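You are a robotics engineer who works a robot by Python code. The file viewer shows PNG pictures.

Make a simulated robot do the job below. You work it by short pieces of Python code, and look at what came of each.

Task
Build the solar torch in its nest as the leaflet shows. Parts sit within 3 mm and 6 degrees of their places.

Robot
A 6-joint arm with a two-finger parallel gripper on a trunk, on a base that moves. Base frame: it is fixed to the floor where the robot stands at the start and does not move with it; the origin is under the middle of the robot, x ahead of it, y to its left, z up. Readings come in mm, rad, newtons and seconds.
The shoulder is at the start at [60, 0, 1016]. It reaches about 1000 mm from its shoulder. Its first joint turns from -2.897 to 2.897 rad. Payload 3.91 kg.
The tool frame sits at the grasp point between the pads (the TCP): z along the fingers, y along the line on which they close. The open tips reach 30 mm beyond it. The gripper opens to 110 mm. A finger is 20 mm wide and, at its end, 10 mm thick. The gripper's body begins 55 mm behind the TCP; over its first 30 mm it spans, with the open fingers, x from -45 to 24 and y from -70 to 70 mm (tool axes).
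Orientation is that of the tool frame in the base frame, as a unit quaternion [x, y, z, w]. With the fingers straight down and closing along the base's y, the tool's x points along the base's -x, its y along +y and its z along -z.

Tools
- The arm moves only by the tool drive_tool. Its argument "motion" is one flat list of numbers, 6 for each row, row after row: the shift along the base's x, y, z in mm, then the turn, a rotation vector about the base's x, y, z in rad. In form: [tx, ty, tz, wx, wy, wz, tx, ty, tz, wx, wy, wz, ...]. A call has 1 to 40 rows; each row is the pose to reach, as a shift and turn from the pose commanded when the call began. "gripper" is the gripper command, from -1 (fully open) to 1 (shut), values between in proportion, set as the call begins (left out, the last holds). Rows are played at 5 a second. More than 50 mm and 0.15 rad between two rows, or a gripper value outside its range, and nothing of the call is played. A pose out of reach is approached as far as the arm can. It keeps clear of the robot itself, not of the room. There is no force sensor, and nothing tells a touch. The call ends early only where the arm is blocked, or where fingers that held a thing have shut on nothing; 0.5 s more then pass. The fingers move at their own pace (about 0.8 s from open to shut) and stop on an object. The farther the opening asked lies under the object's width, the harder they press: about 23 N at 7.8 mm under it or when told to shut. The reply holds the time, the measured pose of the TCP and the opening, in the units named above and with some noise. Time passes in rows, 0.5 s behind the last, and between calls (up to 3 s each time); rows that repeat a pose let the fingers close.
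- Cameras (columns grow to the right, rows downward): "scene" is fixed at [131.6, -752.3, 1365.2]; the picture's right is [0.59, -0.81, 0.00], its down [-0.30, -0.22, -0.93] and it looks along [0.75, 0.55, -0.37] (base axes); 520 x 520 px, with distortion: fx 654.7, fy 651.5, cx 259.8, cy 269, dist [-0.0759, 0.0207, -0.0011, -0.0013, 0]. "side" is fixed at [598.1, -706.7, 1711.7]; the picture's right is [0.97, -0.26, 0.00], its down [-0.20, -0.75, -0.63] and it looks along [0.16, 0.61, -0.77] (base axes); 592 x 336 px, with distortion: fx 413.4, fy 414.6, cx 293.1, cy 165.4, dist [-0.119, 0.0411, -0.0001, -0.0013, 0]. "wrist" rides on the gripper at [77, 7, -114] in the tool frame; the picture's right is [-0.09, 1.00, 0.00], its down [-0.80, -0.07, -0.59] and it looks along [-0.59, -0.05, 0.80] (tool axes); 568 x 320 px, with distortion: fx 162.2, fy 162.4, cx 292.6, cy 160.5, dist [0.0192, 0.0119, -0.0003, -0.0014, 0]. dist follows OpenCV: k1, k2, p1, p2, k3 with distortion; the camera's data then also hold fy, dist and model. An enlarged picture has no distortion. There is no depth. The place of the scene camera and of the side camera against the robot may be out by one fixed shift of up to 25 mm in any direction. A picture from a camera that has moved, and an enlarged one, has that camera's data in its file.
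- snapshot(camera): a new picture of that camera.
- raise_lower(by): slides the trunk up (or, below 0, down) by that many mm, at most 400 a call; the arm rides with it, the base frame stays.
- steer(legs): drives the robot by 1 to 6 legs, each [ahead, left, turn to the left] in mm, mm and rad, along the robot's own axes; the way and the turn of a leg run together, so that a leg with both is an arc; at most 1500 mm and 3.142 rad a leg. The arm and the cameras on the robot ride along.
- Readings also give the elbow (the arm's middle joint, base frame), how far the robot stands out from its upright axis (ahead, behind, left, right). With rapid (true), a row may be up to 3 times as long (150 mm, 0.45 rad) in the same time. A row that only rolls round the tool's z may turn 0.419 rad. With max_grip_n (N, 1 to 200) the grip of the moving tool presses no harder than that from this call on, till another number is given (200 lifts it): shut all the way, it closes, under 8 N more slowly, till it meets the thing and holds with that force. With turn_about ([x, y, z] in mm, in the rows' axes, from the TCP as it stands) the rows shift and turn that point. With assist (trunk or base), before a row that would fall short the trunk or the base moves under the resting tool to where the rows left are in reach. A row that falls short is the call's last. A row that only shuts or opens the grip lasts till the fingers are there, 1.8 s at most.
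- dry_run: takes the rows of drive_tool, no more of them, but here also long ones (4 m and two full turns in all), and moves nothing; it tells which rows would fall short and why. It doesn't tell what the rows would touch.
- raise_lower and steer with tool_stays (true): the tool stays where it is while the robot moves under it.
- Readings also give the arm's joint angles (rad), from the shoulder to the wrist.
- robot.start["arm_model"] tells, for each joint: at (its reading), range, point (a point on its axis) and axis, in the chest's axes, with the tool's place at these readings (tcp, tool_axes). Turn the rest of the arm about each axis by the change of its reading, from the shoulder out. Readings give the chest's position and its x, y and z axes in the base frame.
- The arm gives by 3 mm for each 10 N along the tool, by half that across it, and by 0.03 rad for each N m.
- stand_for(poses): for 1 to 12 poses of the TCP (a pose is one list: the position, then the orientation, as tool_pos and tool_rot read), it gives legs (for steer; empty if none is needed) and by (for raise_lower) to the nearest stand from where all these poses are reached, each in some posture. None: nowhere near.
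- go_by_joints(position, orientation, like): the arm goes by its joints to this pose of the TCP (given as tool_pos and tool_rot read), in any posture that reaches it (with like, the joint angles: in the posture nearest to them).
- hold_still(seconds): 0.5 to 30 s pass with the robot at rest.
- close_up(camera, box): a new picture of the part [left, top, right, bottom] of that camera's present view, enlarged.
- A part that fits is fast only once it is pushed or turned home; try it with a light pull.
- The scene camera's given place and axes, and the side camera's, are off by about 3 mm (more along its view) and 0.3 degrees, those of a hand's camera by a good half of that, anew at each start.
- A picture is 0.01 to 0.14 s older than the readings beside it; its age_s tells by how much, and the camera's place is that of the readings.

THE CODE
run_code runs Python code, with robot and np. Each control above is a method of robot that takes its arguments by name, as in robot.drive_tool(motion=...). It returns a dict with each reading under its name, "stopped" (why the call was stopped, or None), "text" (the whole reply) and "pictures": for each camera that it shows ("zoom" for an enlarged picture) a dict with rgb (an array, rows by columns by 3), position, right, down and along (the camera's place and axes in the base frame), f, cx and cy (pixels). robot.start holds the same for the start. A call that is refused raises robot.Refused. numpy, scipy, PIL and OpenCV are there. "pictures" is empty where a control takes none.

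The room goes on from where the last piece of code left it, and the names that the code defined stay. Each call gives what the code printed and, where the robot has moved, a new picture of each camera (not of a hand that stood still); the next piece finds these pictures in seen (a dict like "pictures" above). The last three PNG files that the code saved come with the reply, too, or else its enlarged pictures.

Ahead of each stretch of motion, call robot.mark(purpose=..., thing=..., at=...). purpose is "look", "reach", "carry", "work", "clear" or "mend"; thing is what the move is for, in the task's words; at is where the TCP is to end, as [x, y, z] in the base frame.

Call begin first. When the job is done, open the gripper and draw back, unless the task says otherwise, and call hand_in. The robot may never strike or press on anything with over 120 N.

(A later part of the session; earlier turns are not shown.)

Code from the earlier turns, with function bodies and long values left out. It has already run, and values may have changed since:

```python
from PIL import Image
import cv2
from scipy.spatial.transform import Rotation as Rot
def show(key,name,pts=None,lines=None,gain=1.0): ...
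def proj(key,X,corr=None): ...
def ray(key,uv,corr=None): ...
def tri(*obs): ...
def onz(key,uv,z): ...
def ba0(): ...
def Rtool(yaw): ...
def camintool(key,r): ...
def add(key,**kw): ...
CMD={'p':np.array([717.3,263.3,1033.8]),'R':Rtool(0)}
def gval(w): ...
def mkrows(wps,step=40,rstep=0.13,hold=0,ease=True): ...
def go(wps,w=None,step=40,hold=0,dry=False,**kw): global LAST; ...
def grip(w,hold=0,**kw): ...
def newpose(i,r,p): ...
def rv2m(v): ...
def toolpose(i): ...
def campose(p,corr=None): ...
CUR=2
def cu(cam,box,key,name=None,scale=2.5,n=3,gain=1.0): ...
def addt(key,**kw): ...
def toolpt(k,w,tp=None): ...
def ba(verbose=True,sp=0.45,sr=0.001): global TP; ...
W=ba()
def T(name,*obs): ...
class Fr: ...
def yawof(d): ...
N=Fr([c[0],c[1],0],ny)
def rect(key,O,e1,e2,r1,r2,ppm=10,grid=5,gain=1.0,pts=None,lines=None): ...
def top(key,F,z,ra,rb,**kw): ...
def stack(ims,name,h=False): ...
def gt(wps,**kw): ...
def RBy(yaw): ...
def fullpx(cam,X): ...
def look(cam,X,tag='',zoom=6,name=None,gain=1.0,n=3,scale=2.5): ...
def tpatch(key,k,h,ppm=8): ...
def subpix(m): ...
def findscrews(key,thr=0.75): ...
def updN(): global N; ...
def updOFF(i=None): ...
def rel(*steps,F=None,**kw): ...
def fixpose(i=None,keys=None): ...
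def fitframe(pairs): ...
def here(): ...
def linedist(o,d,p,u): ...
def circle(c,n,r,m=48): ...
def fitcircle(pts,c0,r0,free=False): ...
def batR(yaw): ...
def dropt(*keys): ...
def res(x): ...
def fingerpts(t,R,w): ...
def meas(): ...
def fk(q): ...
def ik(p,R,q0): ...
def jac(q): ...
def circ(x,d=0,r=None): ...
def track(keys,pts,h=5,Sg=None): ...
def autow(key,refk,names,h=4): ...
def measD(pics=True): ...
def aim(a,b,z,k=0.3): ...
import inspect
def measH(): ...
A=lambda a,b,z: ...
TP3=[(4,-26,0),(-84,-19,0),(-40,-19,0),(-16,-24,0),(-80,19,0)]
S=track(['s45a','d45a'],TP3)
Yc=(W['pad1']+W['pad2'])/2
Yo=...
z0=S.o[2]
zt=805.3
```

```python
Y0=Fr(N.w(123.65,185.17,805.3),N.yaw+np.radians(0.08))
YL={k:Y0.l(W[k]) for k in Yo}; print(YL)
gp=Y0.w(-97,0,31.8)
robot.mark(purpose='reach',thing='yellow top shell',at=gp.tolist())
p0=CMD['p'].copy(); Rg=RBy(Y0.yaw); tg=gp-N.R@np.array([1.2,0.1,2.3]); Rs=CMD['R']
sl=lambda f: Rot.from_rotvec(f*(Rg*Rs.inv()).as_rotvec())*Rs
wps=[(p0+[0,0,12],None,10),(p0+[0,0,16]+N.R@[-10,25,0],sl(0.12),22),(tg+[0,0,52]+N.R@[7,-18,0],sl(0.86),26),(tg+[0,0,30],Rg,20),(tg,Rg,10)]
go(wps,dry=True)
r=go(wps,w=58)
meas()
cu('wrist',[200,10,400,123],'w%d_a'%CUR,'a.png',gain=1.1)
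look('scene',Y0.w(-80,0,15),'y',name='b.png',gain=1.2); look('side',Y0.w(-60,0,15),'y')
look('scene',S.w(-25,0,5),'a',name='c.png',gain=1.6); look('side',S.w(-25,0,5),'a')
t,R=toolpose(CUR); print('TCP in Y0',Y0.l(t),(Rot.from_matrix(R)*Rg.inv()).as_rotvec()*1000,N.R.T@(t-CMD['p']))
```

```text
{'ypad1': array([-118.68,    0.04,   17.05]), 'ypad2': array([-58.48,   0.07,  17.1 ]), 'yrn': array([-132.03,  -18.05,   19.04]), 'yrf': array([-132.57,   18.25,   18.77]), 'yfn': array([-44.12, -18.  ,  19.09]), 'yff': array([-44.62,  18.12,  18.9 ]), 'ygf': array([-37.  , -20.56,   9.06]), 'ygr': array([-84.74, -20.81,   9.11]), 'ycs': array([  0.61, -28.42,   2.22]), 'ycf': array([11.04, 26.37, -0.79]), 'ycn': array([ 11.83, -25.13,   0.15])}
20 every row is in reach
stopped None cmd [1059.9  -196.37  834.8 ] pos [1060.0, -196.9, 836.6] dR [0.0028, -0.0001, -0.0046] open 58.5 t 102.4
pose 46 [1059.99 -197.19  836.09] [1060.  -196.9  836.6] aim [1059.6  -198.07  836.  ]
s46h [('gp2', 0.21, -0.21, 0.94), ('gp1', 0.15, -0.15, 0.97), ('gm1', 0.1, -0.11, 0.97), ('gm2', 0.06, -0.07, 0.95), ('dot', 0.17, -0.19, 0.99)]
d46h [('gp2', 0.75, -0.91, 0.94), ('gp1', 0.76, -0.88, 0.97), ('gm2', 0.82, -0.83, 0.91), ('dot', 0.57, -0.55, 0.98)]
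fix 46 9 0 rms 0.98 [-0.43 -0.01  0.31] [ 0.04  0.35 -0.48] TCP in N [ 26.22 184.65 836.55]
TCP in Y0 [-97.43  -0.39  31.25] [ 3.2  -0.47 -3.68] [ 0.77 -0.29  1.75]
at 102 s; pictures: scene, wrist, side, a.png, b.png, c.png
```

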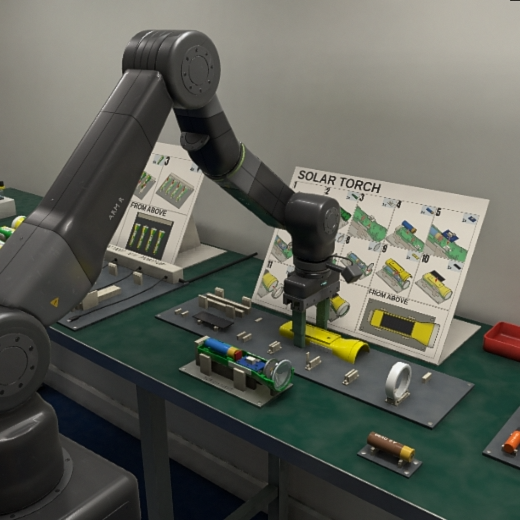

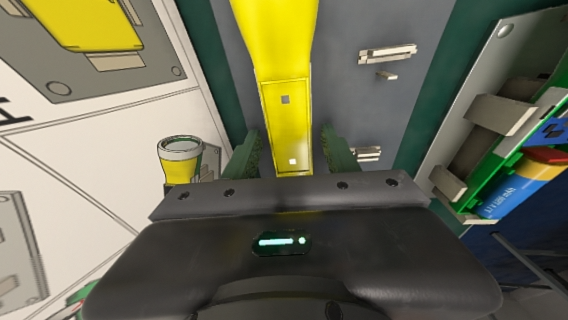

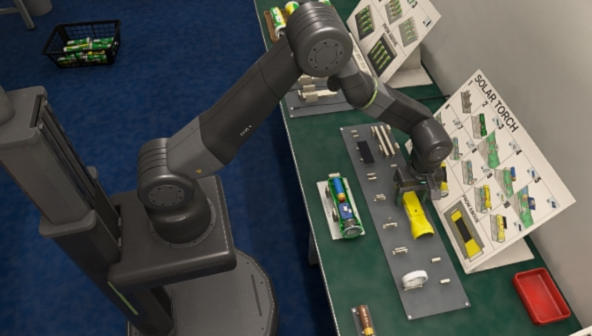

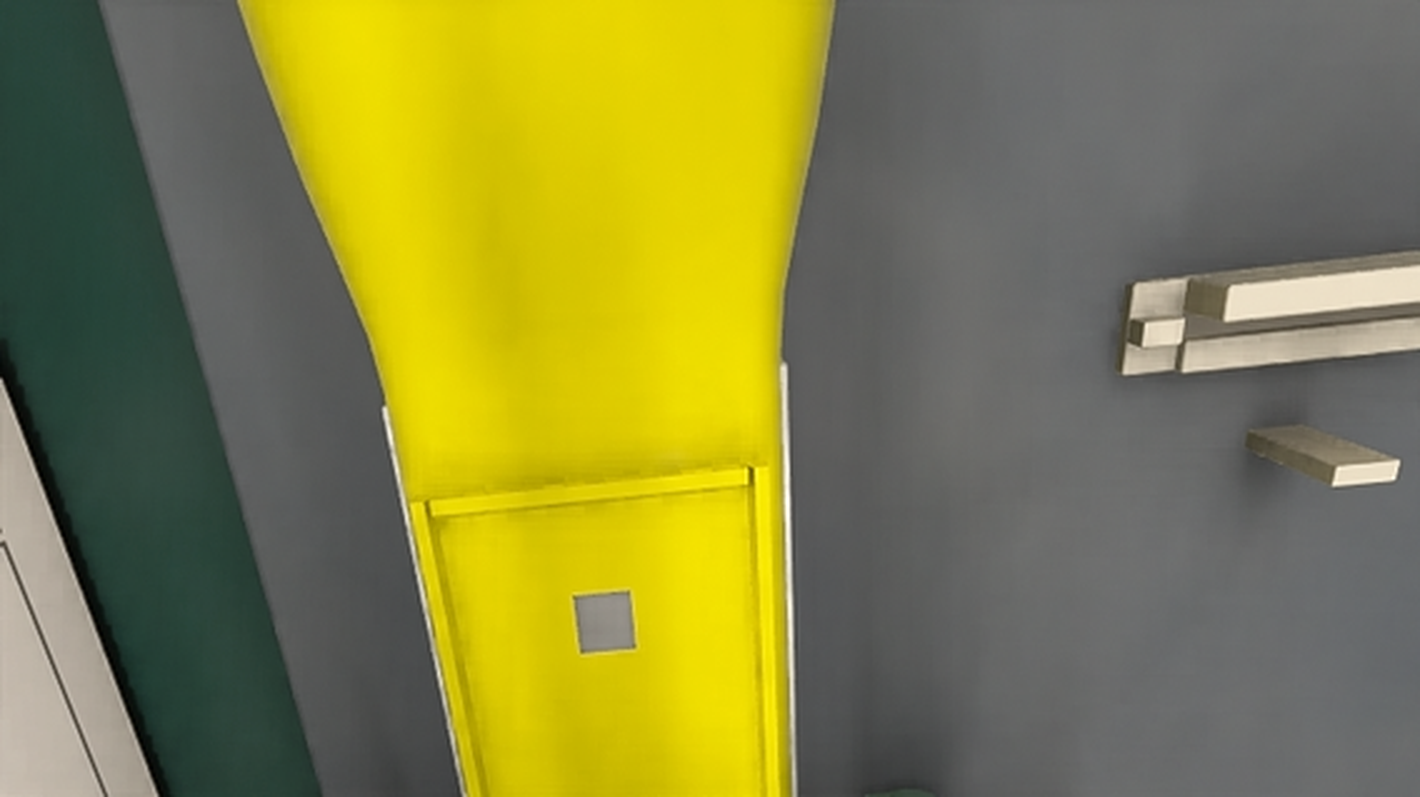

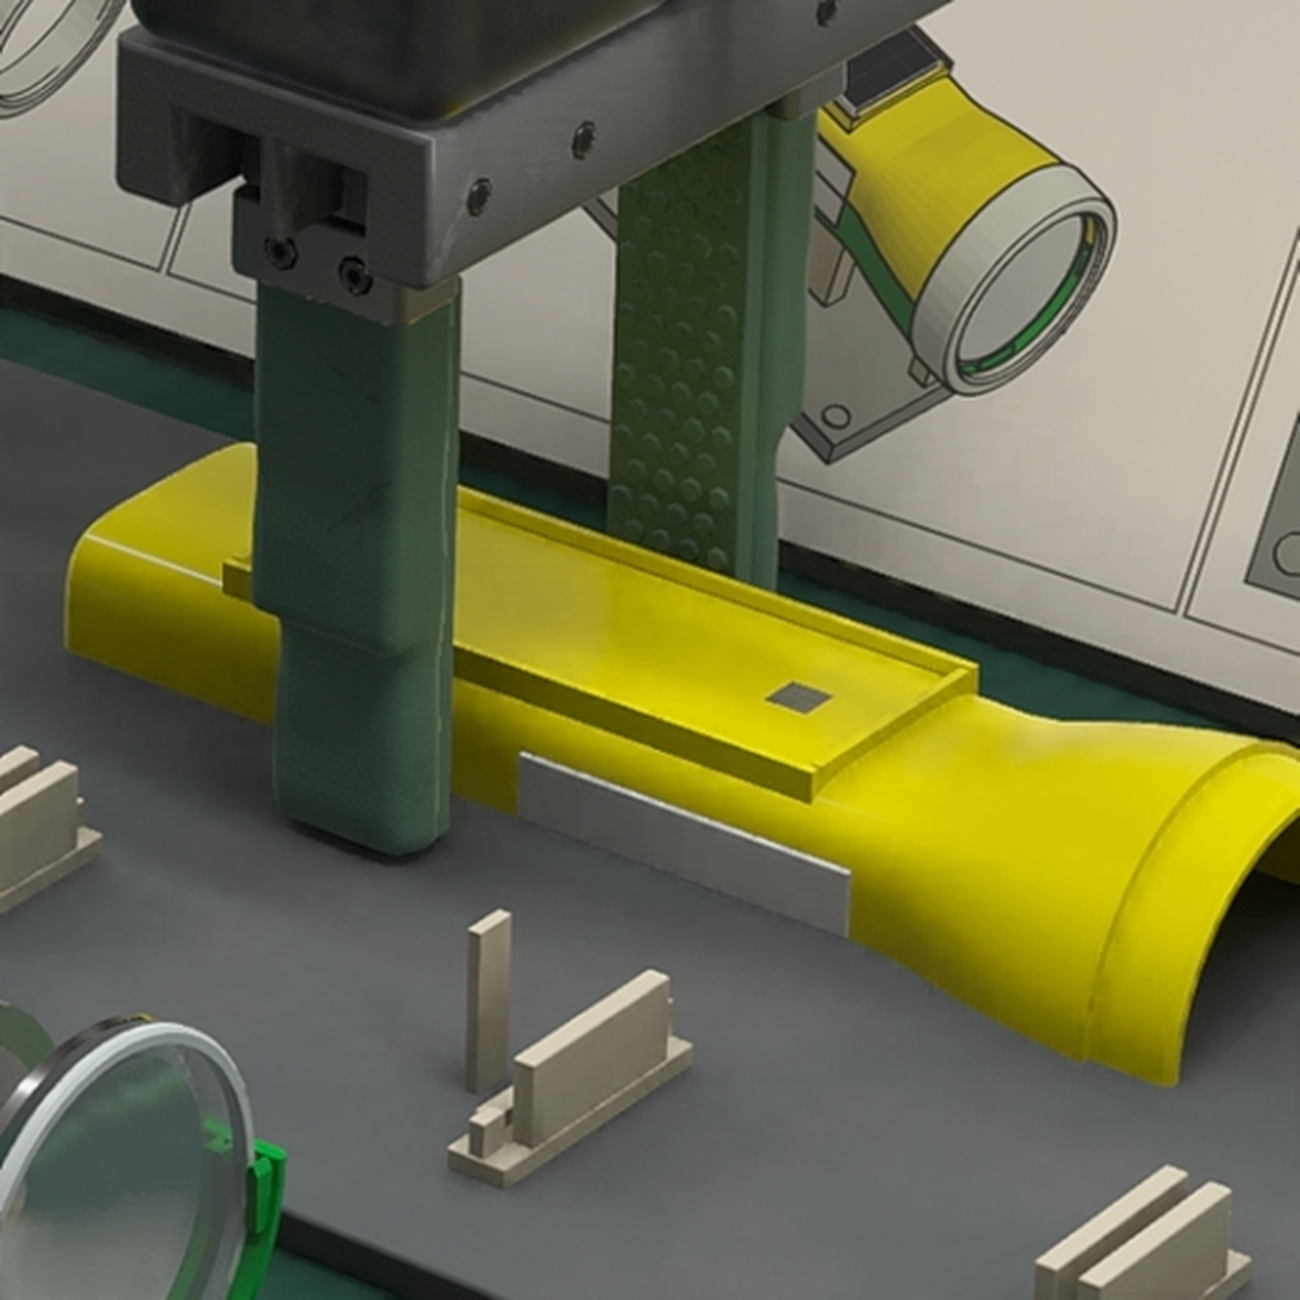

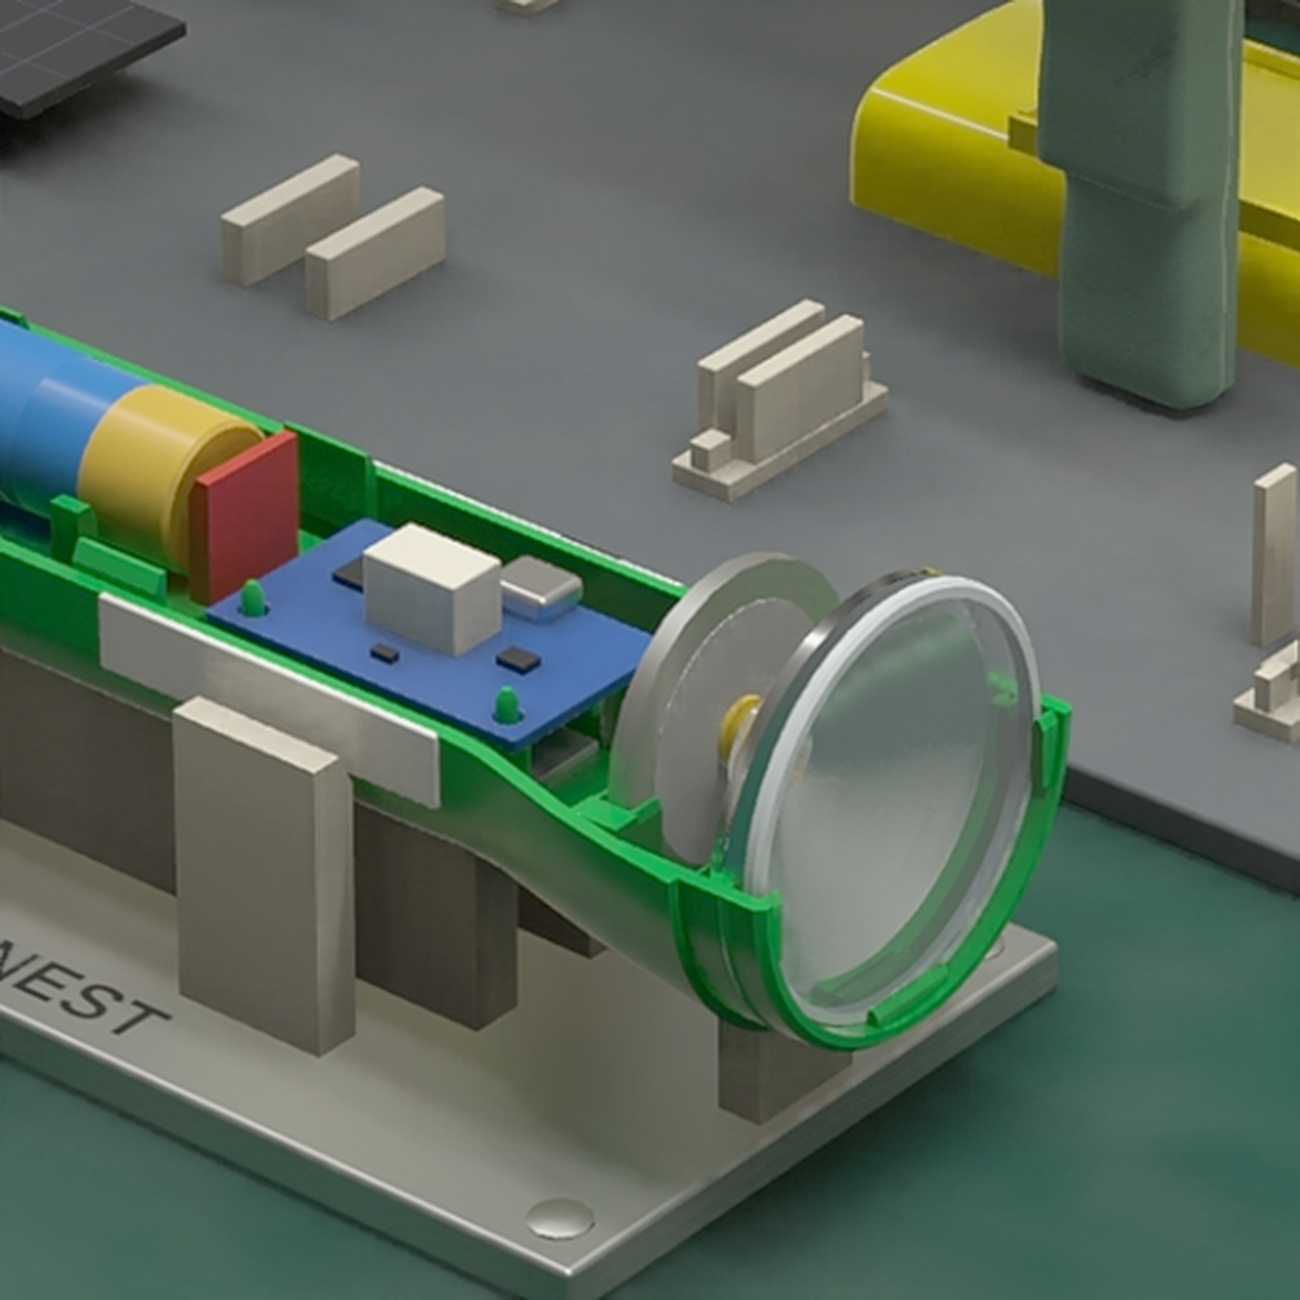

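```python
show('d46a','a.png',gain=1.5)
im=Image.open('a.png').crop((560,380,1000,740)).resize((1320,1080),Image.LANCZOS); im.save('a.png')
show('s46a','b.png',gain=1.5)
im=Image.open('b.png').crop((560,520,1100,1080)).resize((1080,1120),Image.LANCZOS); im.save('b.png')
```

```text
at 102 s; pictures: a.png, b.png
```

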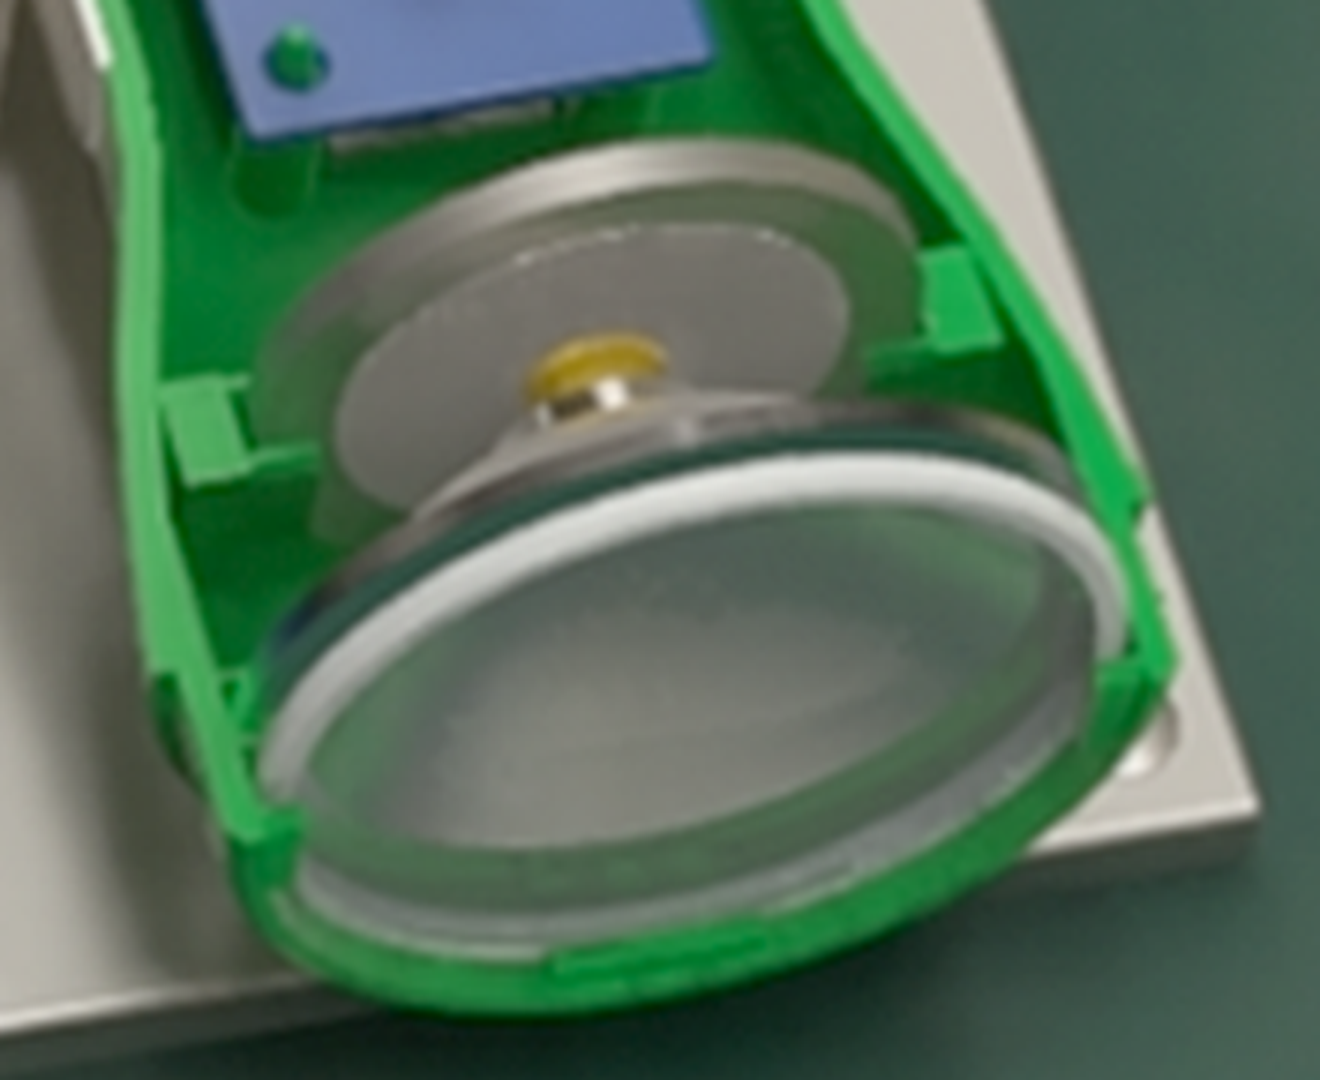

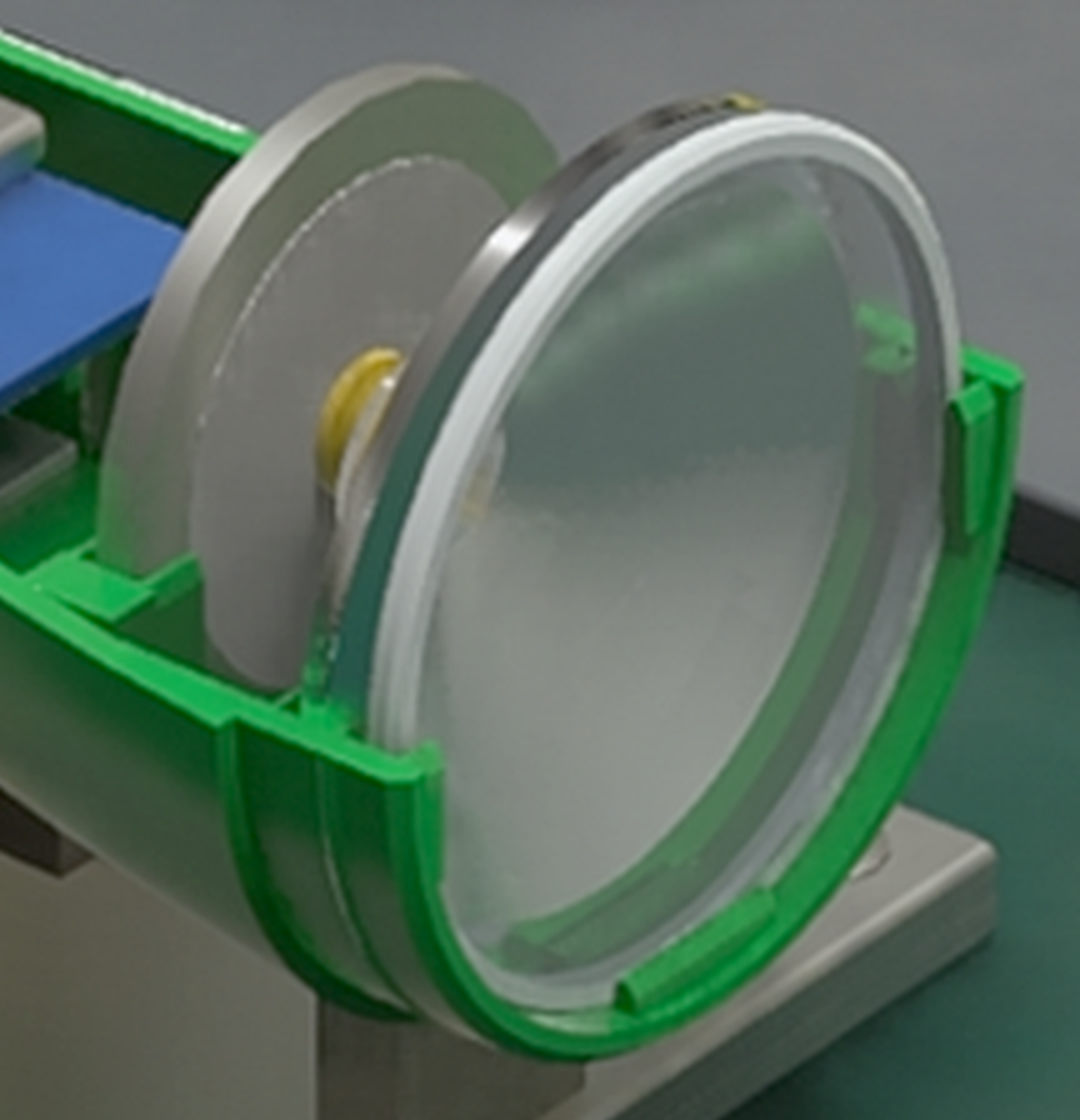

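```python
ds=lambda p:('d46a',np.array([560,380])+(np.array(p,float)+.5)/3-.5); ss=lambda p:('s46a',np.array([560,520])+(np.array(p,float)+.5)/2-.5)
pl=[ds(p) for p in [(333,440),(365,355),(520,258),(610,233),(765,235),(848,310),(820,380),(375,503)]]+[ss(p) for p in [(415,158),(480,180),(330,197),(255,295),(203,420),(192,530),(215,650),(275,689)]]+[('w45_z',np.array(p,float)) for p in [(878,640),(889,780)]]
x=fitcircle(pl,S.w(-14,0,0),15,free=True); print('LED',S.l(x[:3]))
x=fitcircle(pl[:-2],S.w(-14,0,0),15,free=True); print('LED',S.l(x[:3]))
pl=[ds(p) for p in [(258,780),(400,603),(620,493),(860,455),(1070,515),(1127,620),(480,943),(900,865)]]+[ss(p) for p in [(790,110),(905,170),(960,340),(640,180),(470,380),(373,700),(570,1008),(880,700)]]+[('w45_z',np.array(p,float)) for p in [(446,450),(451,600),(463,780)]]
x=fitcircle(pl,S.w(8,0,0),24.4,free=True); print('lens',S.l(x[:3]))
```

```text
circle [ 81.21   1.93 844.36] r 14.77 tilt [ 2.01 -1.67] res 5.2
LED [-14.03   0.94  -0.63]
circle [ 82.29   1.32 844.9 ] r 14.6 tilt [0.29 1.39] res 2.2
LED [-12.95   0.32  -0.08]
circle [103.58   0.73 845.04] r 24.44 tilt [-0.55  0.31] res 4.0
lens [ 8.34 -0.34  0.06]
at 102 s; pictures: none, as the robot has not moved
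```

```python
r=grip(0)
meas()
cu('wrist',[220,70,360,149],'w%d_a'%CUR,'a.png',gain=1.1)
look('scene',Y0.w(-80,0,15),'y',name='b.png',gain=1.2); look('side',Y0.w(-60,0,15),'y',name='c.png')
t,R=toolpose(CUR); print('TCP in Y0',Y0.l(t),(Rot.from_matrix(R)*Rg.inv()).as_rotvec()*1000,N.R.T@(t-CMD['p']))
def trackY(keys,F,pts,refs=None,h=5,Fr0=None):
    refs=refs or {'s':'s46y','d':'d46y'}; Fr0=Fr0 or Y0; out={}
    for p in pts:
        ob=[]
        for key in keys:
            A=np.array(top(refs[key[0]],Fr0,p[2],(p[0]-h,p[0]+h),(p[1]-h,p[1]+h),ppm=8,grid=0)).astype(np.float32)
            Bm=np.array(top(key,F,p[2],(p[0]-h-5,p[0]+h+5),(p[1]-h-5,p[1]+h+5),ppm=8,grid=0)).astype(np.float32)
            f=lambda I: (lambda g: g-cv2.GaussianBlur(g,(0,0),10))(I[...,0]-0.5*I[...,2])
            i,j,s=subpix(cv2.matchTemplate(f(Bm),f(A),cv2.TM_CCOEFF_NORMED)); d=np.array([(i-40)/8,-(j-40)/8,0])
            print('  ',key,p,d[:2],round(float(s),2))
            if s>0.7: ob.append((key,proj(key,F.w(np.array(p)+d))))
        if len(ob)>1:
            X,e=tri(*ob); out[p]=X; print('     ->',F.l(X)-np.array(p),e)
    return out
YP=[(-58.5,0.07,17.1),(-44.3,-18,19),(-38,-21,8)]
o=trackY(['s47y','d47y'],Y0,YP+[(10.5,0,25.5)])
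```

```text
stopped None cmd [1059.9  -196.37  834.8 ] pos [1060.1, -197.0, 836.9] dR [0.0015, 0.0014, -0.0046] open 39.5 t 103.7
pose 47 [1060.04 -197.33  836.41] [1060.1 -197.   836.9] aim [1059.6  -198.07  836.  ]
s47h [('gp2', 0.14, -0.02, 0.96), ('gp1', 0.1, -0.03, 0.96), ('gm1', 0.01, 0.02, 0.97), ('gm2', -0.04, 0.04, 0.95), ('dot', 0.08, -0.09, 0.99)]
d47h [('gp2', 0.77, -0.98, 0.94), ('gp1', 0.89, -1.01, 0.95), ('gm2', 1.0, -0.94, 0.88), ('dot', 0.7, -0.58, 0.98)]
fix 47 9 0 rms 1.31 [-0.44 -0.02  0.24] [ 0.03  0.2  -0.52] TCP in N [ 26.35 184.71 836.8 ]
TCP in Y0 [-97.3   -0.32  31.5 ] [ 1.46  0.56 -3.39] [ 0.9  -0.22  2.  ]
   s47y (-58.5, 0.07, 17.1) [-0.13 -0.01] 0.99
   d47y (-58.5, 0.07, 17.1) [-0.01 -0.32] 0.99
     -> [ 0.15 -0.44  0.27] [0.0, 0.0]
   s47y (-44.3, -18, 19) [-0.22  0.02] 0.96
   d47y (-44.3, -18, 19) [-0.07 -0.32] 0.95
     -> [ 0.1  -0.46  0.3 ] [0.0, 0.0]
   s47y (-38, -21, 8) [-0.21  0.02] 0.95
   d47y (-38, -21, 8) [-0.19 -0.33] 0.9
     -> [ 0.03 -0.45  0.3 ] [0.05, 0.05]
   s47y (10.5, 0, 25.5) [-0.37  0.62] 0.99
   d47y (10.5, 0, 25.5) [-0.09  0.38] 0.99
     -> [-0.07  0.27  0.21] [0.09, 0.09]
at 104 s; pictures: scene, wrist, side, a.png, b.png, c.png
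```

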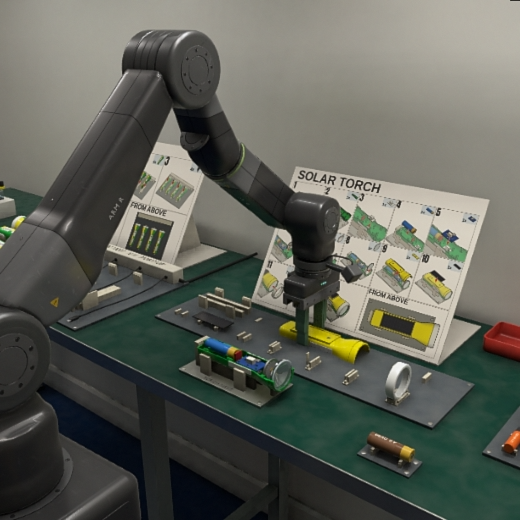

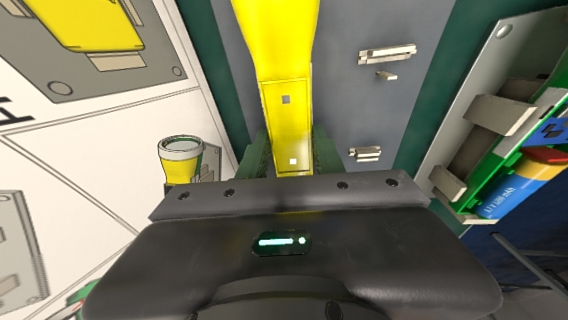

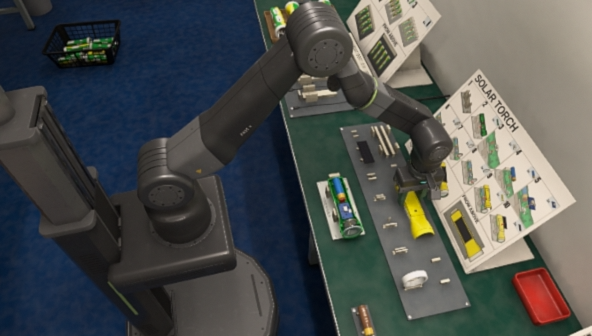

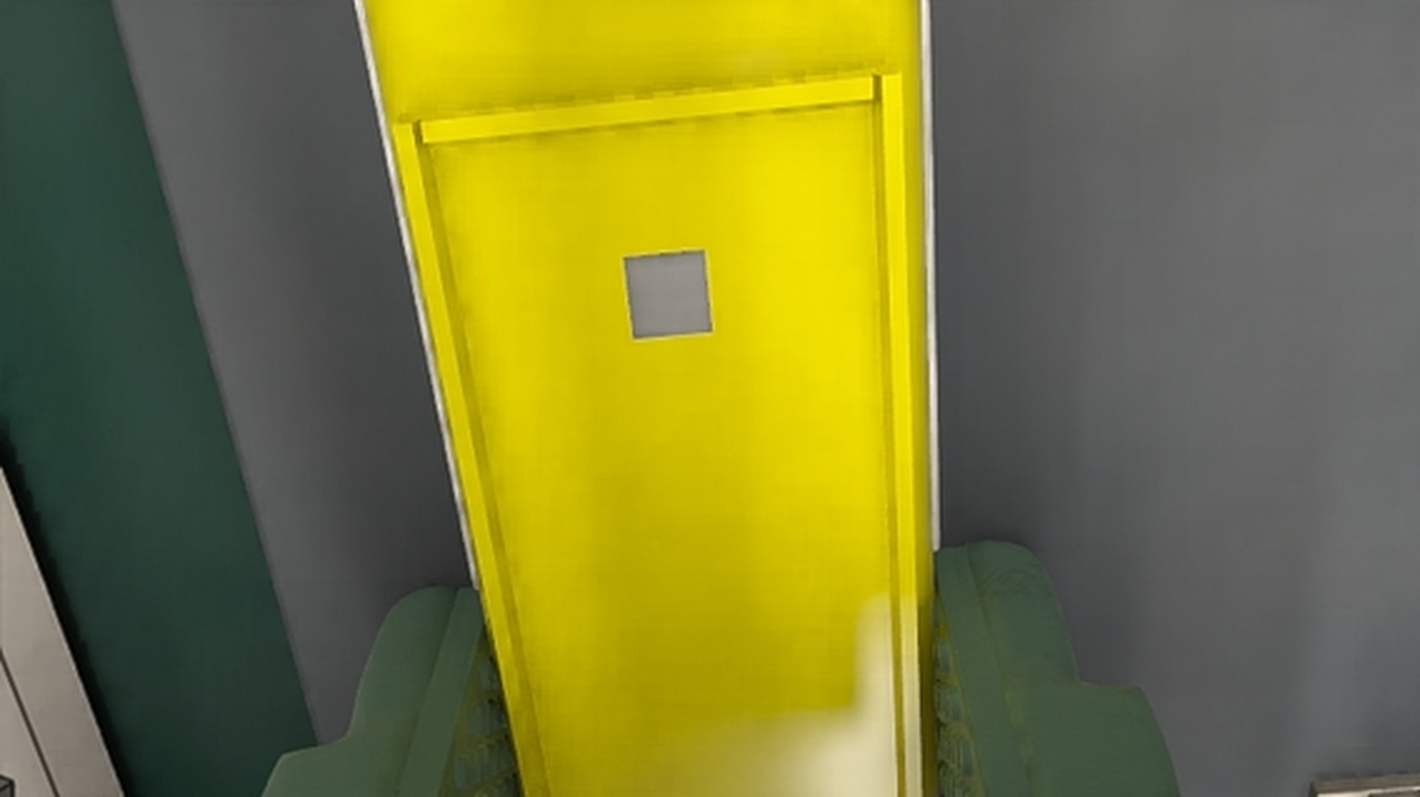

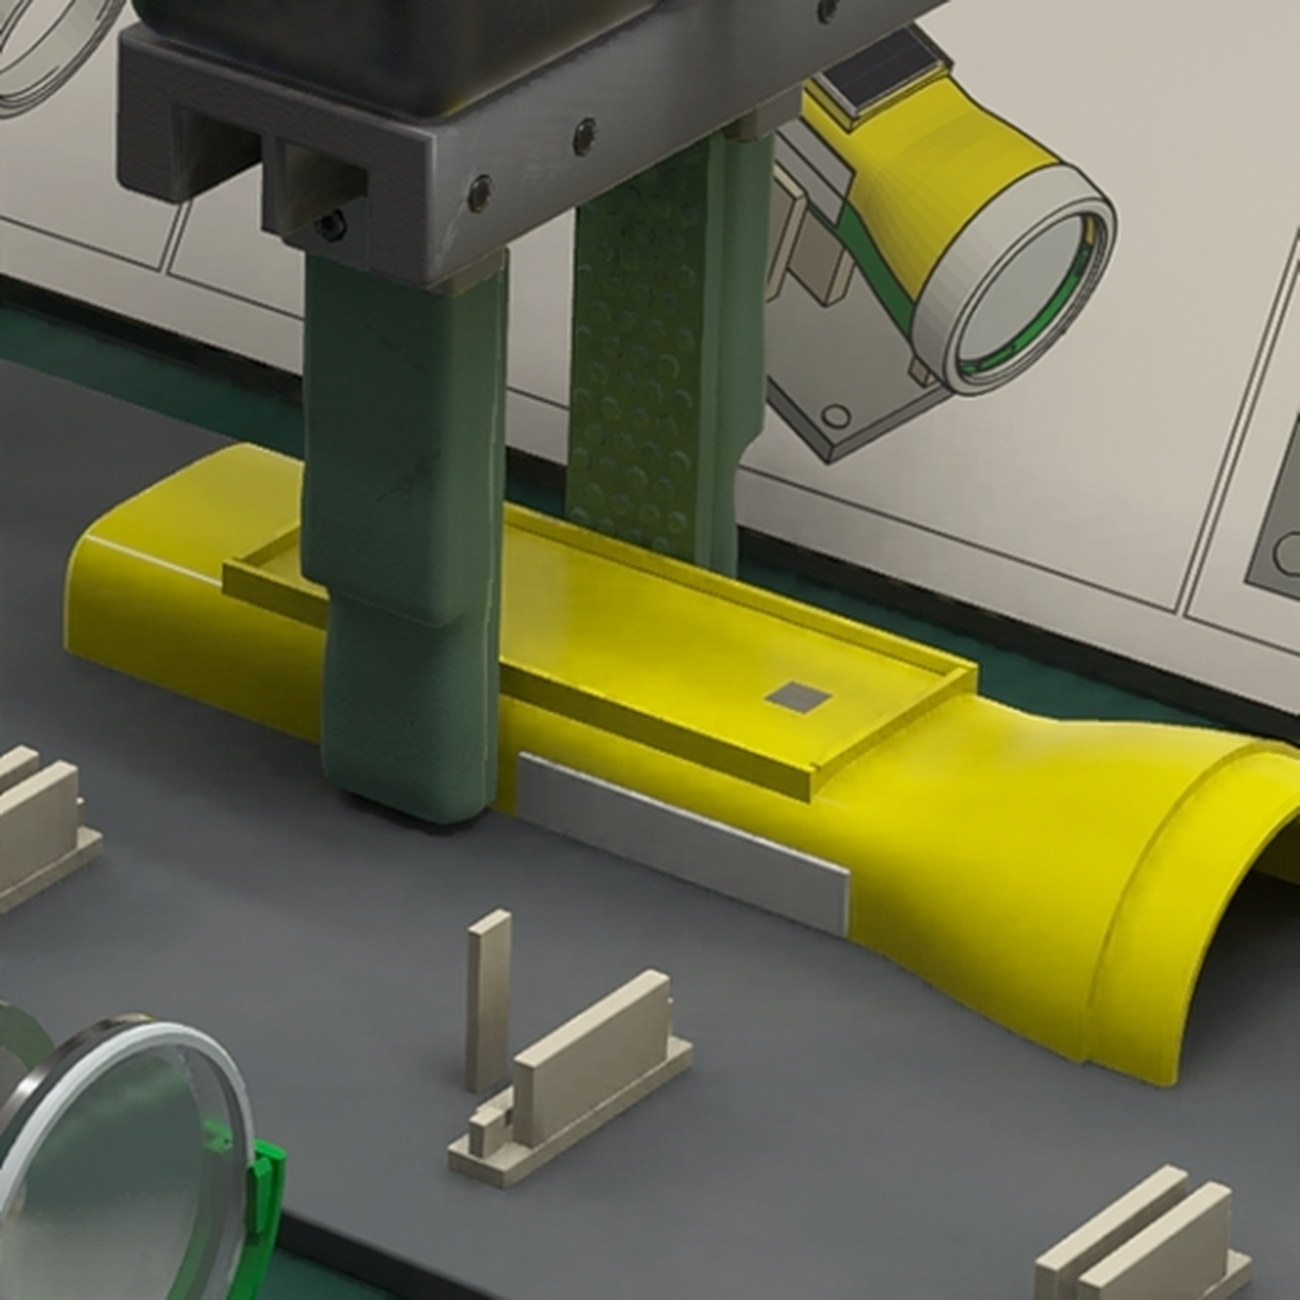

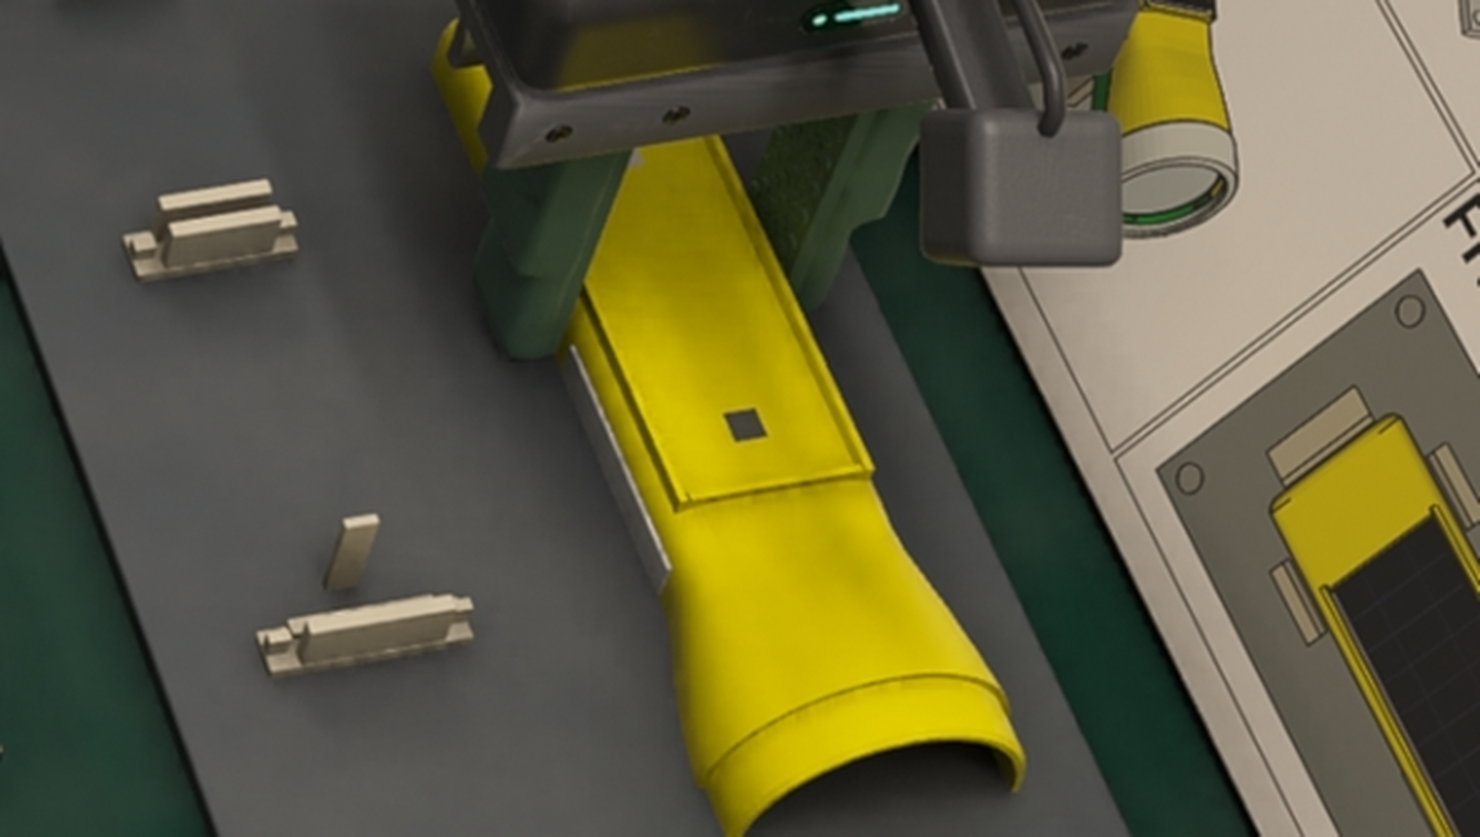

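```python
GY=np.array([-97.4,0.1,31.2])
robot.mark(purpose='carry',thing='yellow top shell',at=S.w(*GY).tolist())
MOB=N.R@np.array([1.4,-0.5,1.4]); A=lambda a,b,z: S.w(GY+np.array([a,b,z]))-MOB
p0=CMD['p'].copy(); Rc=RBy(S.yaw-0.002)
wps=[(p0+[0,0,8],None,6),(p0+[0,0,38]+N.R@[0,-5,0],None,16),(p0+[0,0,66]+N.R@[-7,-50,0],Rc,28),(A(2,50,34),Rc,32),(A(0,6,32),Rc,18),(A(0,0,25),Rc,8),(A(0,0,13),Rc,6)]
r=go(wps)
def measY(zr):
    meas(); t,R=toolpose(CUR); print('TCP in S - GY',S.l(t)-GY,(Rot.from_matrix(R)*RBy(S.yaw).inv()).as_rotvec()*1000,'off',N.R.T@(t-CMD['p']))
    look('scene',S.w(-45,0,10),'y',name='a.png',gain=1.4); look('scene',S.w(-115,0,10),'t',name='b.png',gain=1.4); look('side',S.w(-50,0,10),'y',name='c.png',gain=1.2)
    F=Fr(t-S.R@GY,S.yaw); o=trackY(['s%dy'%CUR,'d%dy'%CUR],F,YP)
    for p,X in o.items(): print(p,'offset in S',S.l(X)-np.array(p))
measY(13)
```

```text
stopped None cmd [ 878.5  -155.55  887.78] pos [879.4, -154.8, 890.3] dR [0.0015, 0.0014, -0.0049] open 39.5 t 106.8
pose 48 [ 879.52 -155.78  889.99] [ 879.4 -154.8  890.3] aim [ 878.2  -157.25  888.98]
s48h [('gp2', -0.24, 0.43, 0.92), ('gp1', -0.27, 0.39, 0.95), ('gm1', -0.34, 0.41, 0.96), ('gm2', -0.39, 0.38, 0.96), ('dot', -0.25, 0.32, 0.98)]
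d48h [('gp2', 0.18, 0.59, 0.97), ('gp1', 0.28, 0.43, 0.94), ('gm1', 0.28, 0.56, 0.98), ('gm2', 0.26, 0.51, 0.98), ('dot', 0.13, 0.63, 0.97)]
fix 48 10 0 rms 0.49 [-0.37 -0.49 -0.  ] [ 0.07 -0.1  -0.03] TCP in N [ -3.17   1.91 890.08]
TCP in S - GY [-1.01  1.14 13.9 ] [ 1.37  0.34 -6.51] off [0.39 0.63 2.3 ]
   s48y (-58.5, 0.07, 17.1) [ 0.01 -0.42] 0.98
   d48y (-58.5, 0.07, 17.1) [ 0.42 -0.09] 0.98
     -> [ 0.01 -0.09 -0.25] [0.24, 0.24]
   s48y (-44.3, -18, 19) [ 0.14 -0.36] 0.87
   d48y (-44.3, -18, 19) [0.48 0.12] 0.87
     -> [-0.01  0.15 -0.39] [0.24, 0.24]
   s48y (-38, -21, 8) [ 0.13 -0.73] 0.86
   d48y (-38, -21, 8) [ 0.29 -0.33] 0.38
(-58.5, 0.07, 17.1) offset in S [-0.99  1.04 13.65]
(-44.3, -18, 19) offset in S [-1.02  1.28 13.52]
at 107 s; pictures: scene, wrist, side, a.png, b.png, c.png
```

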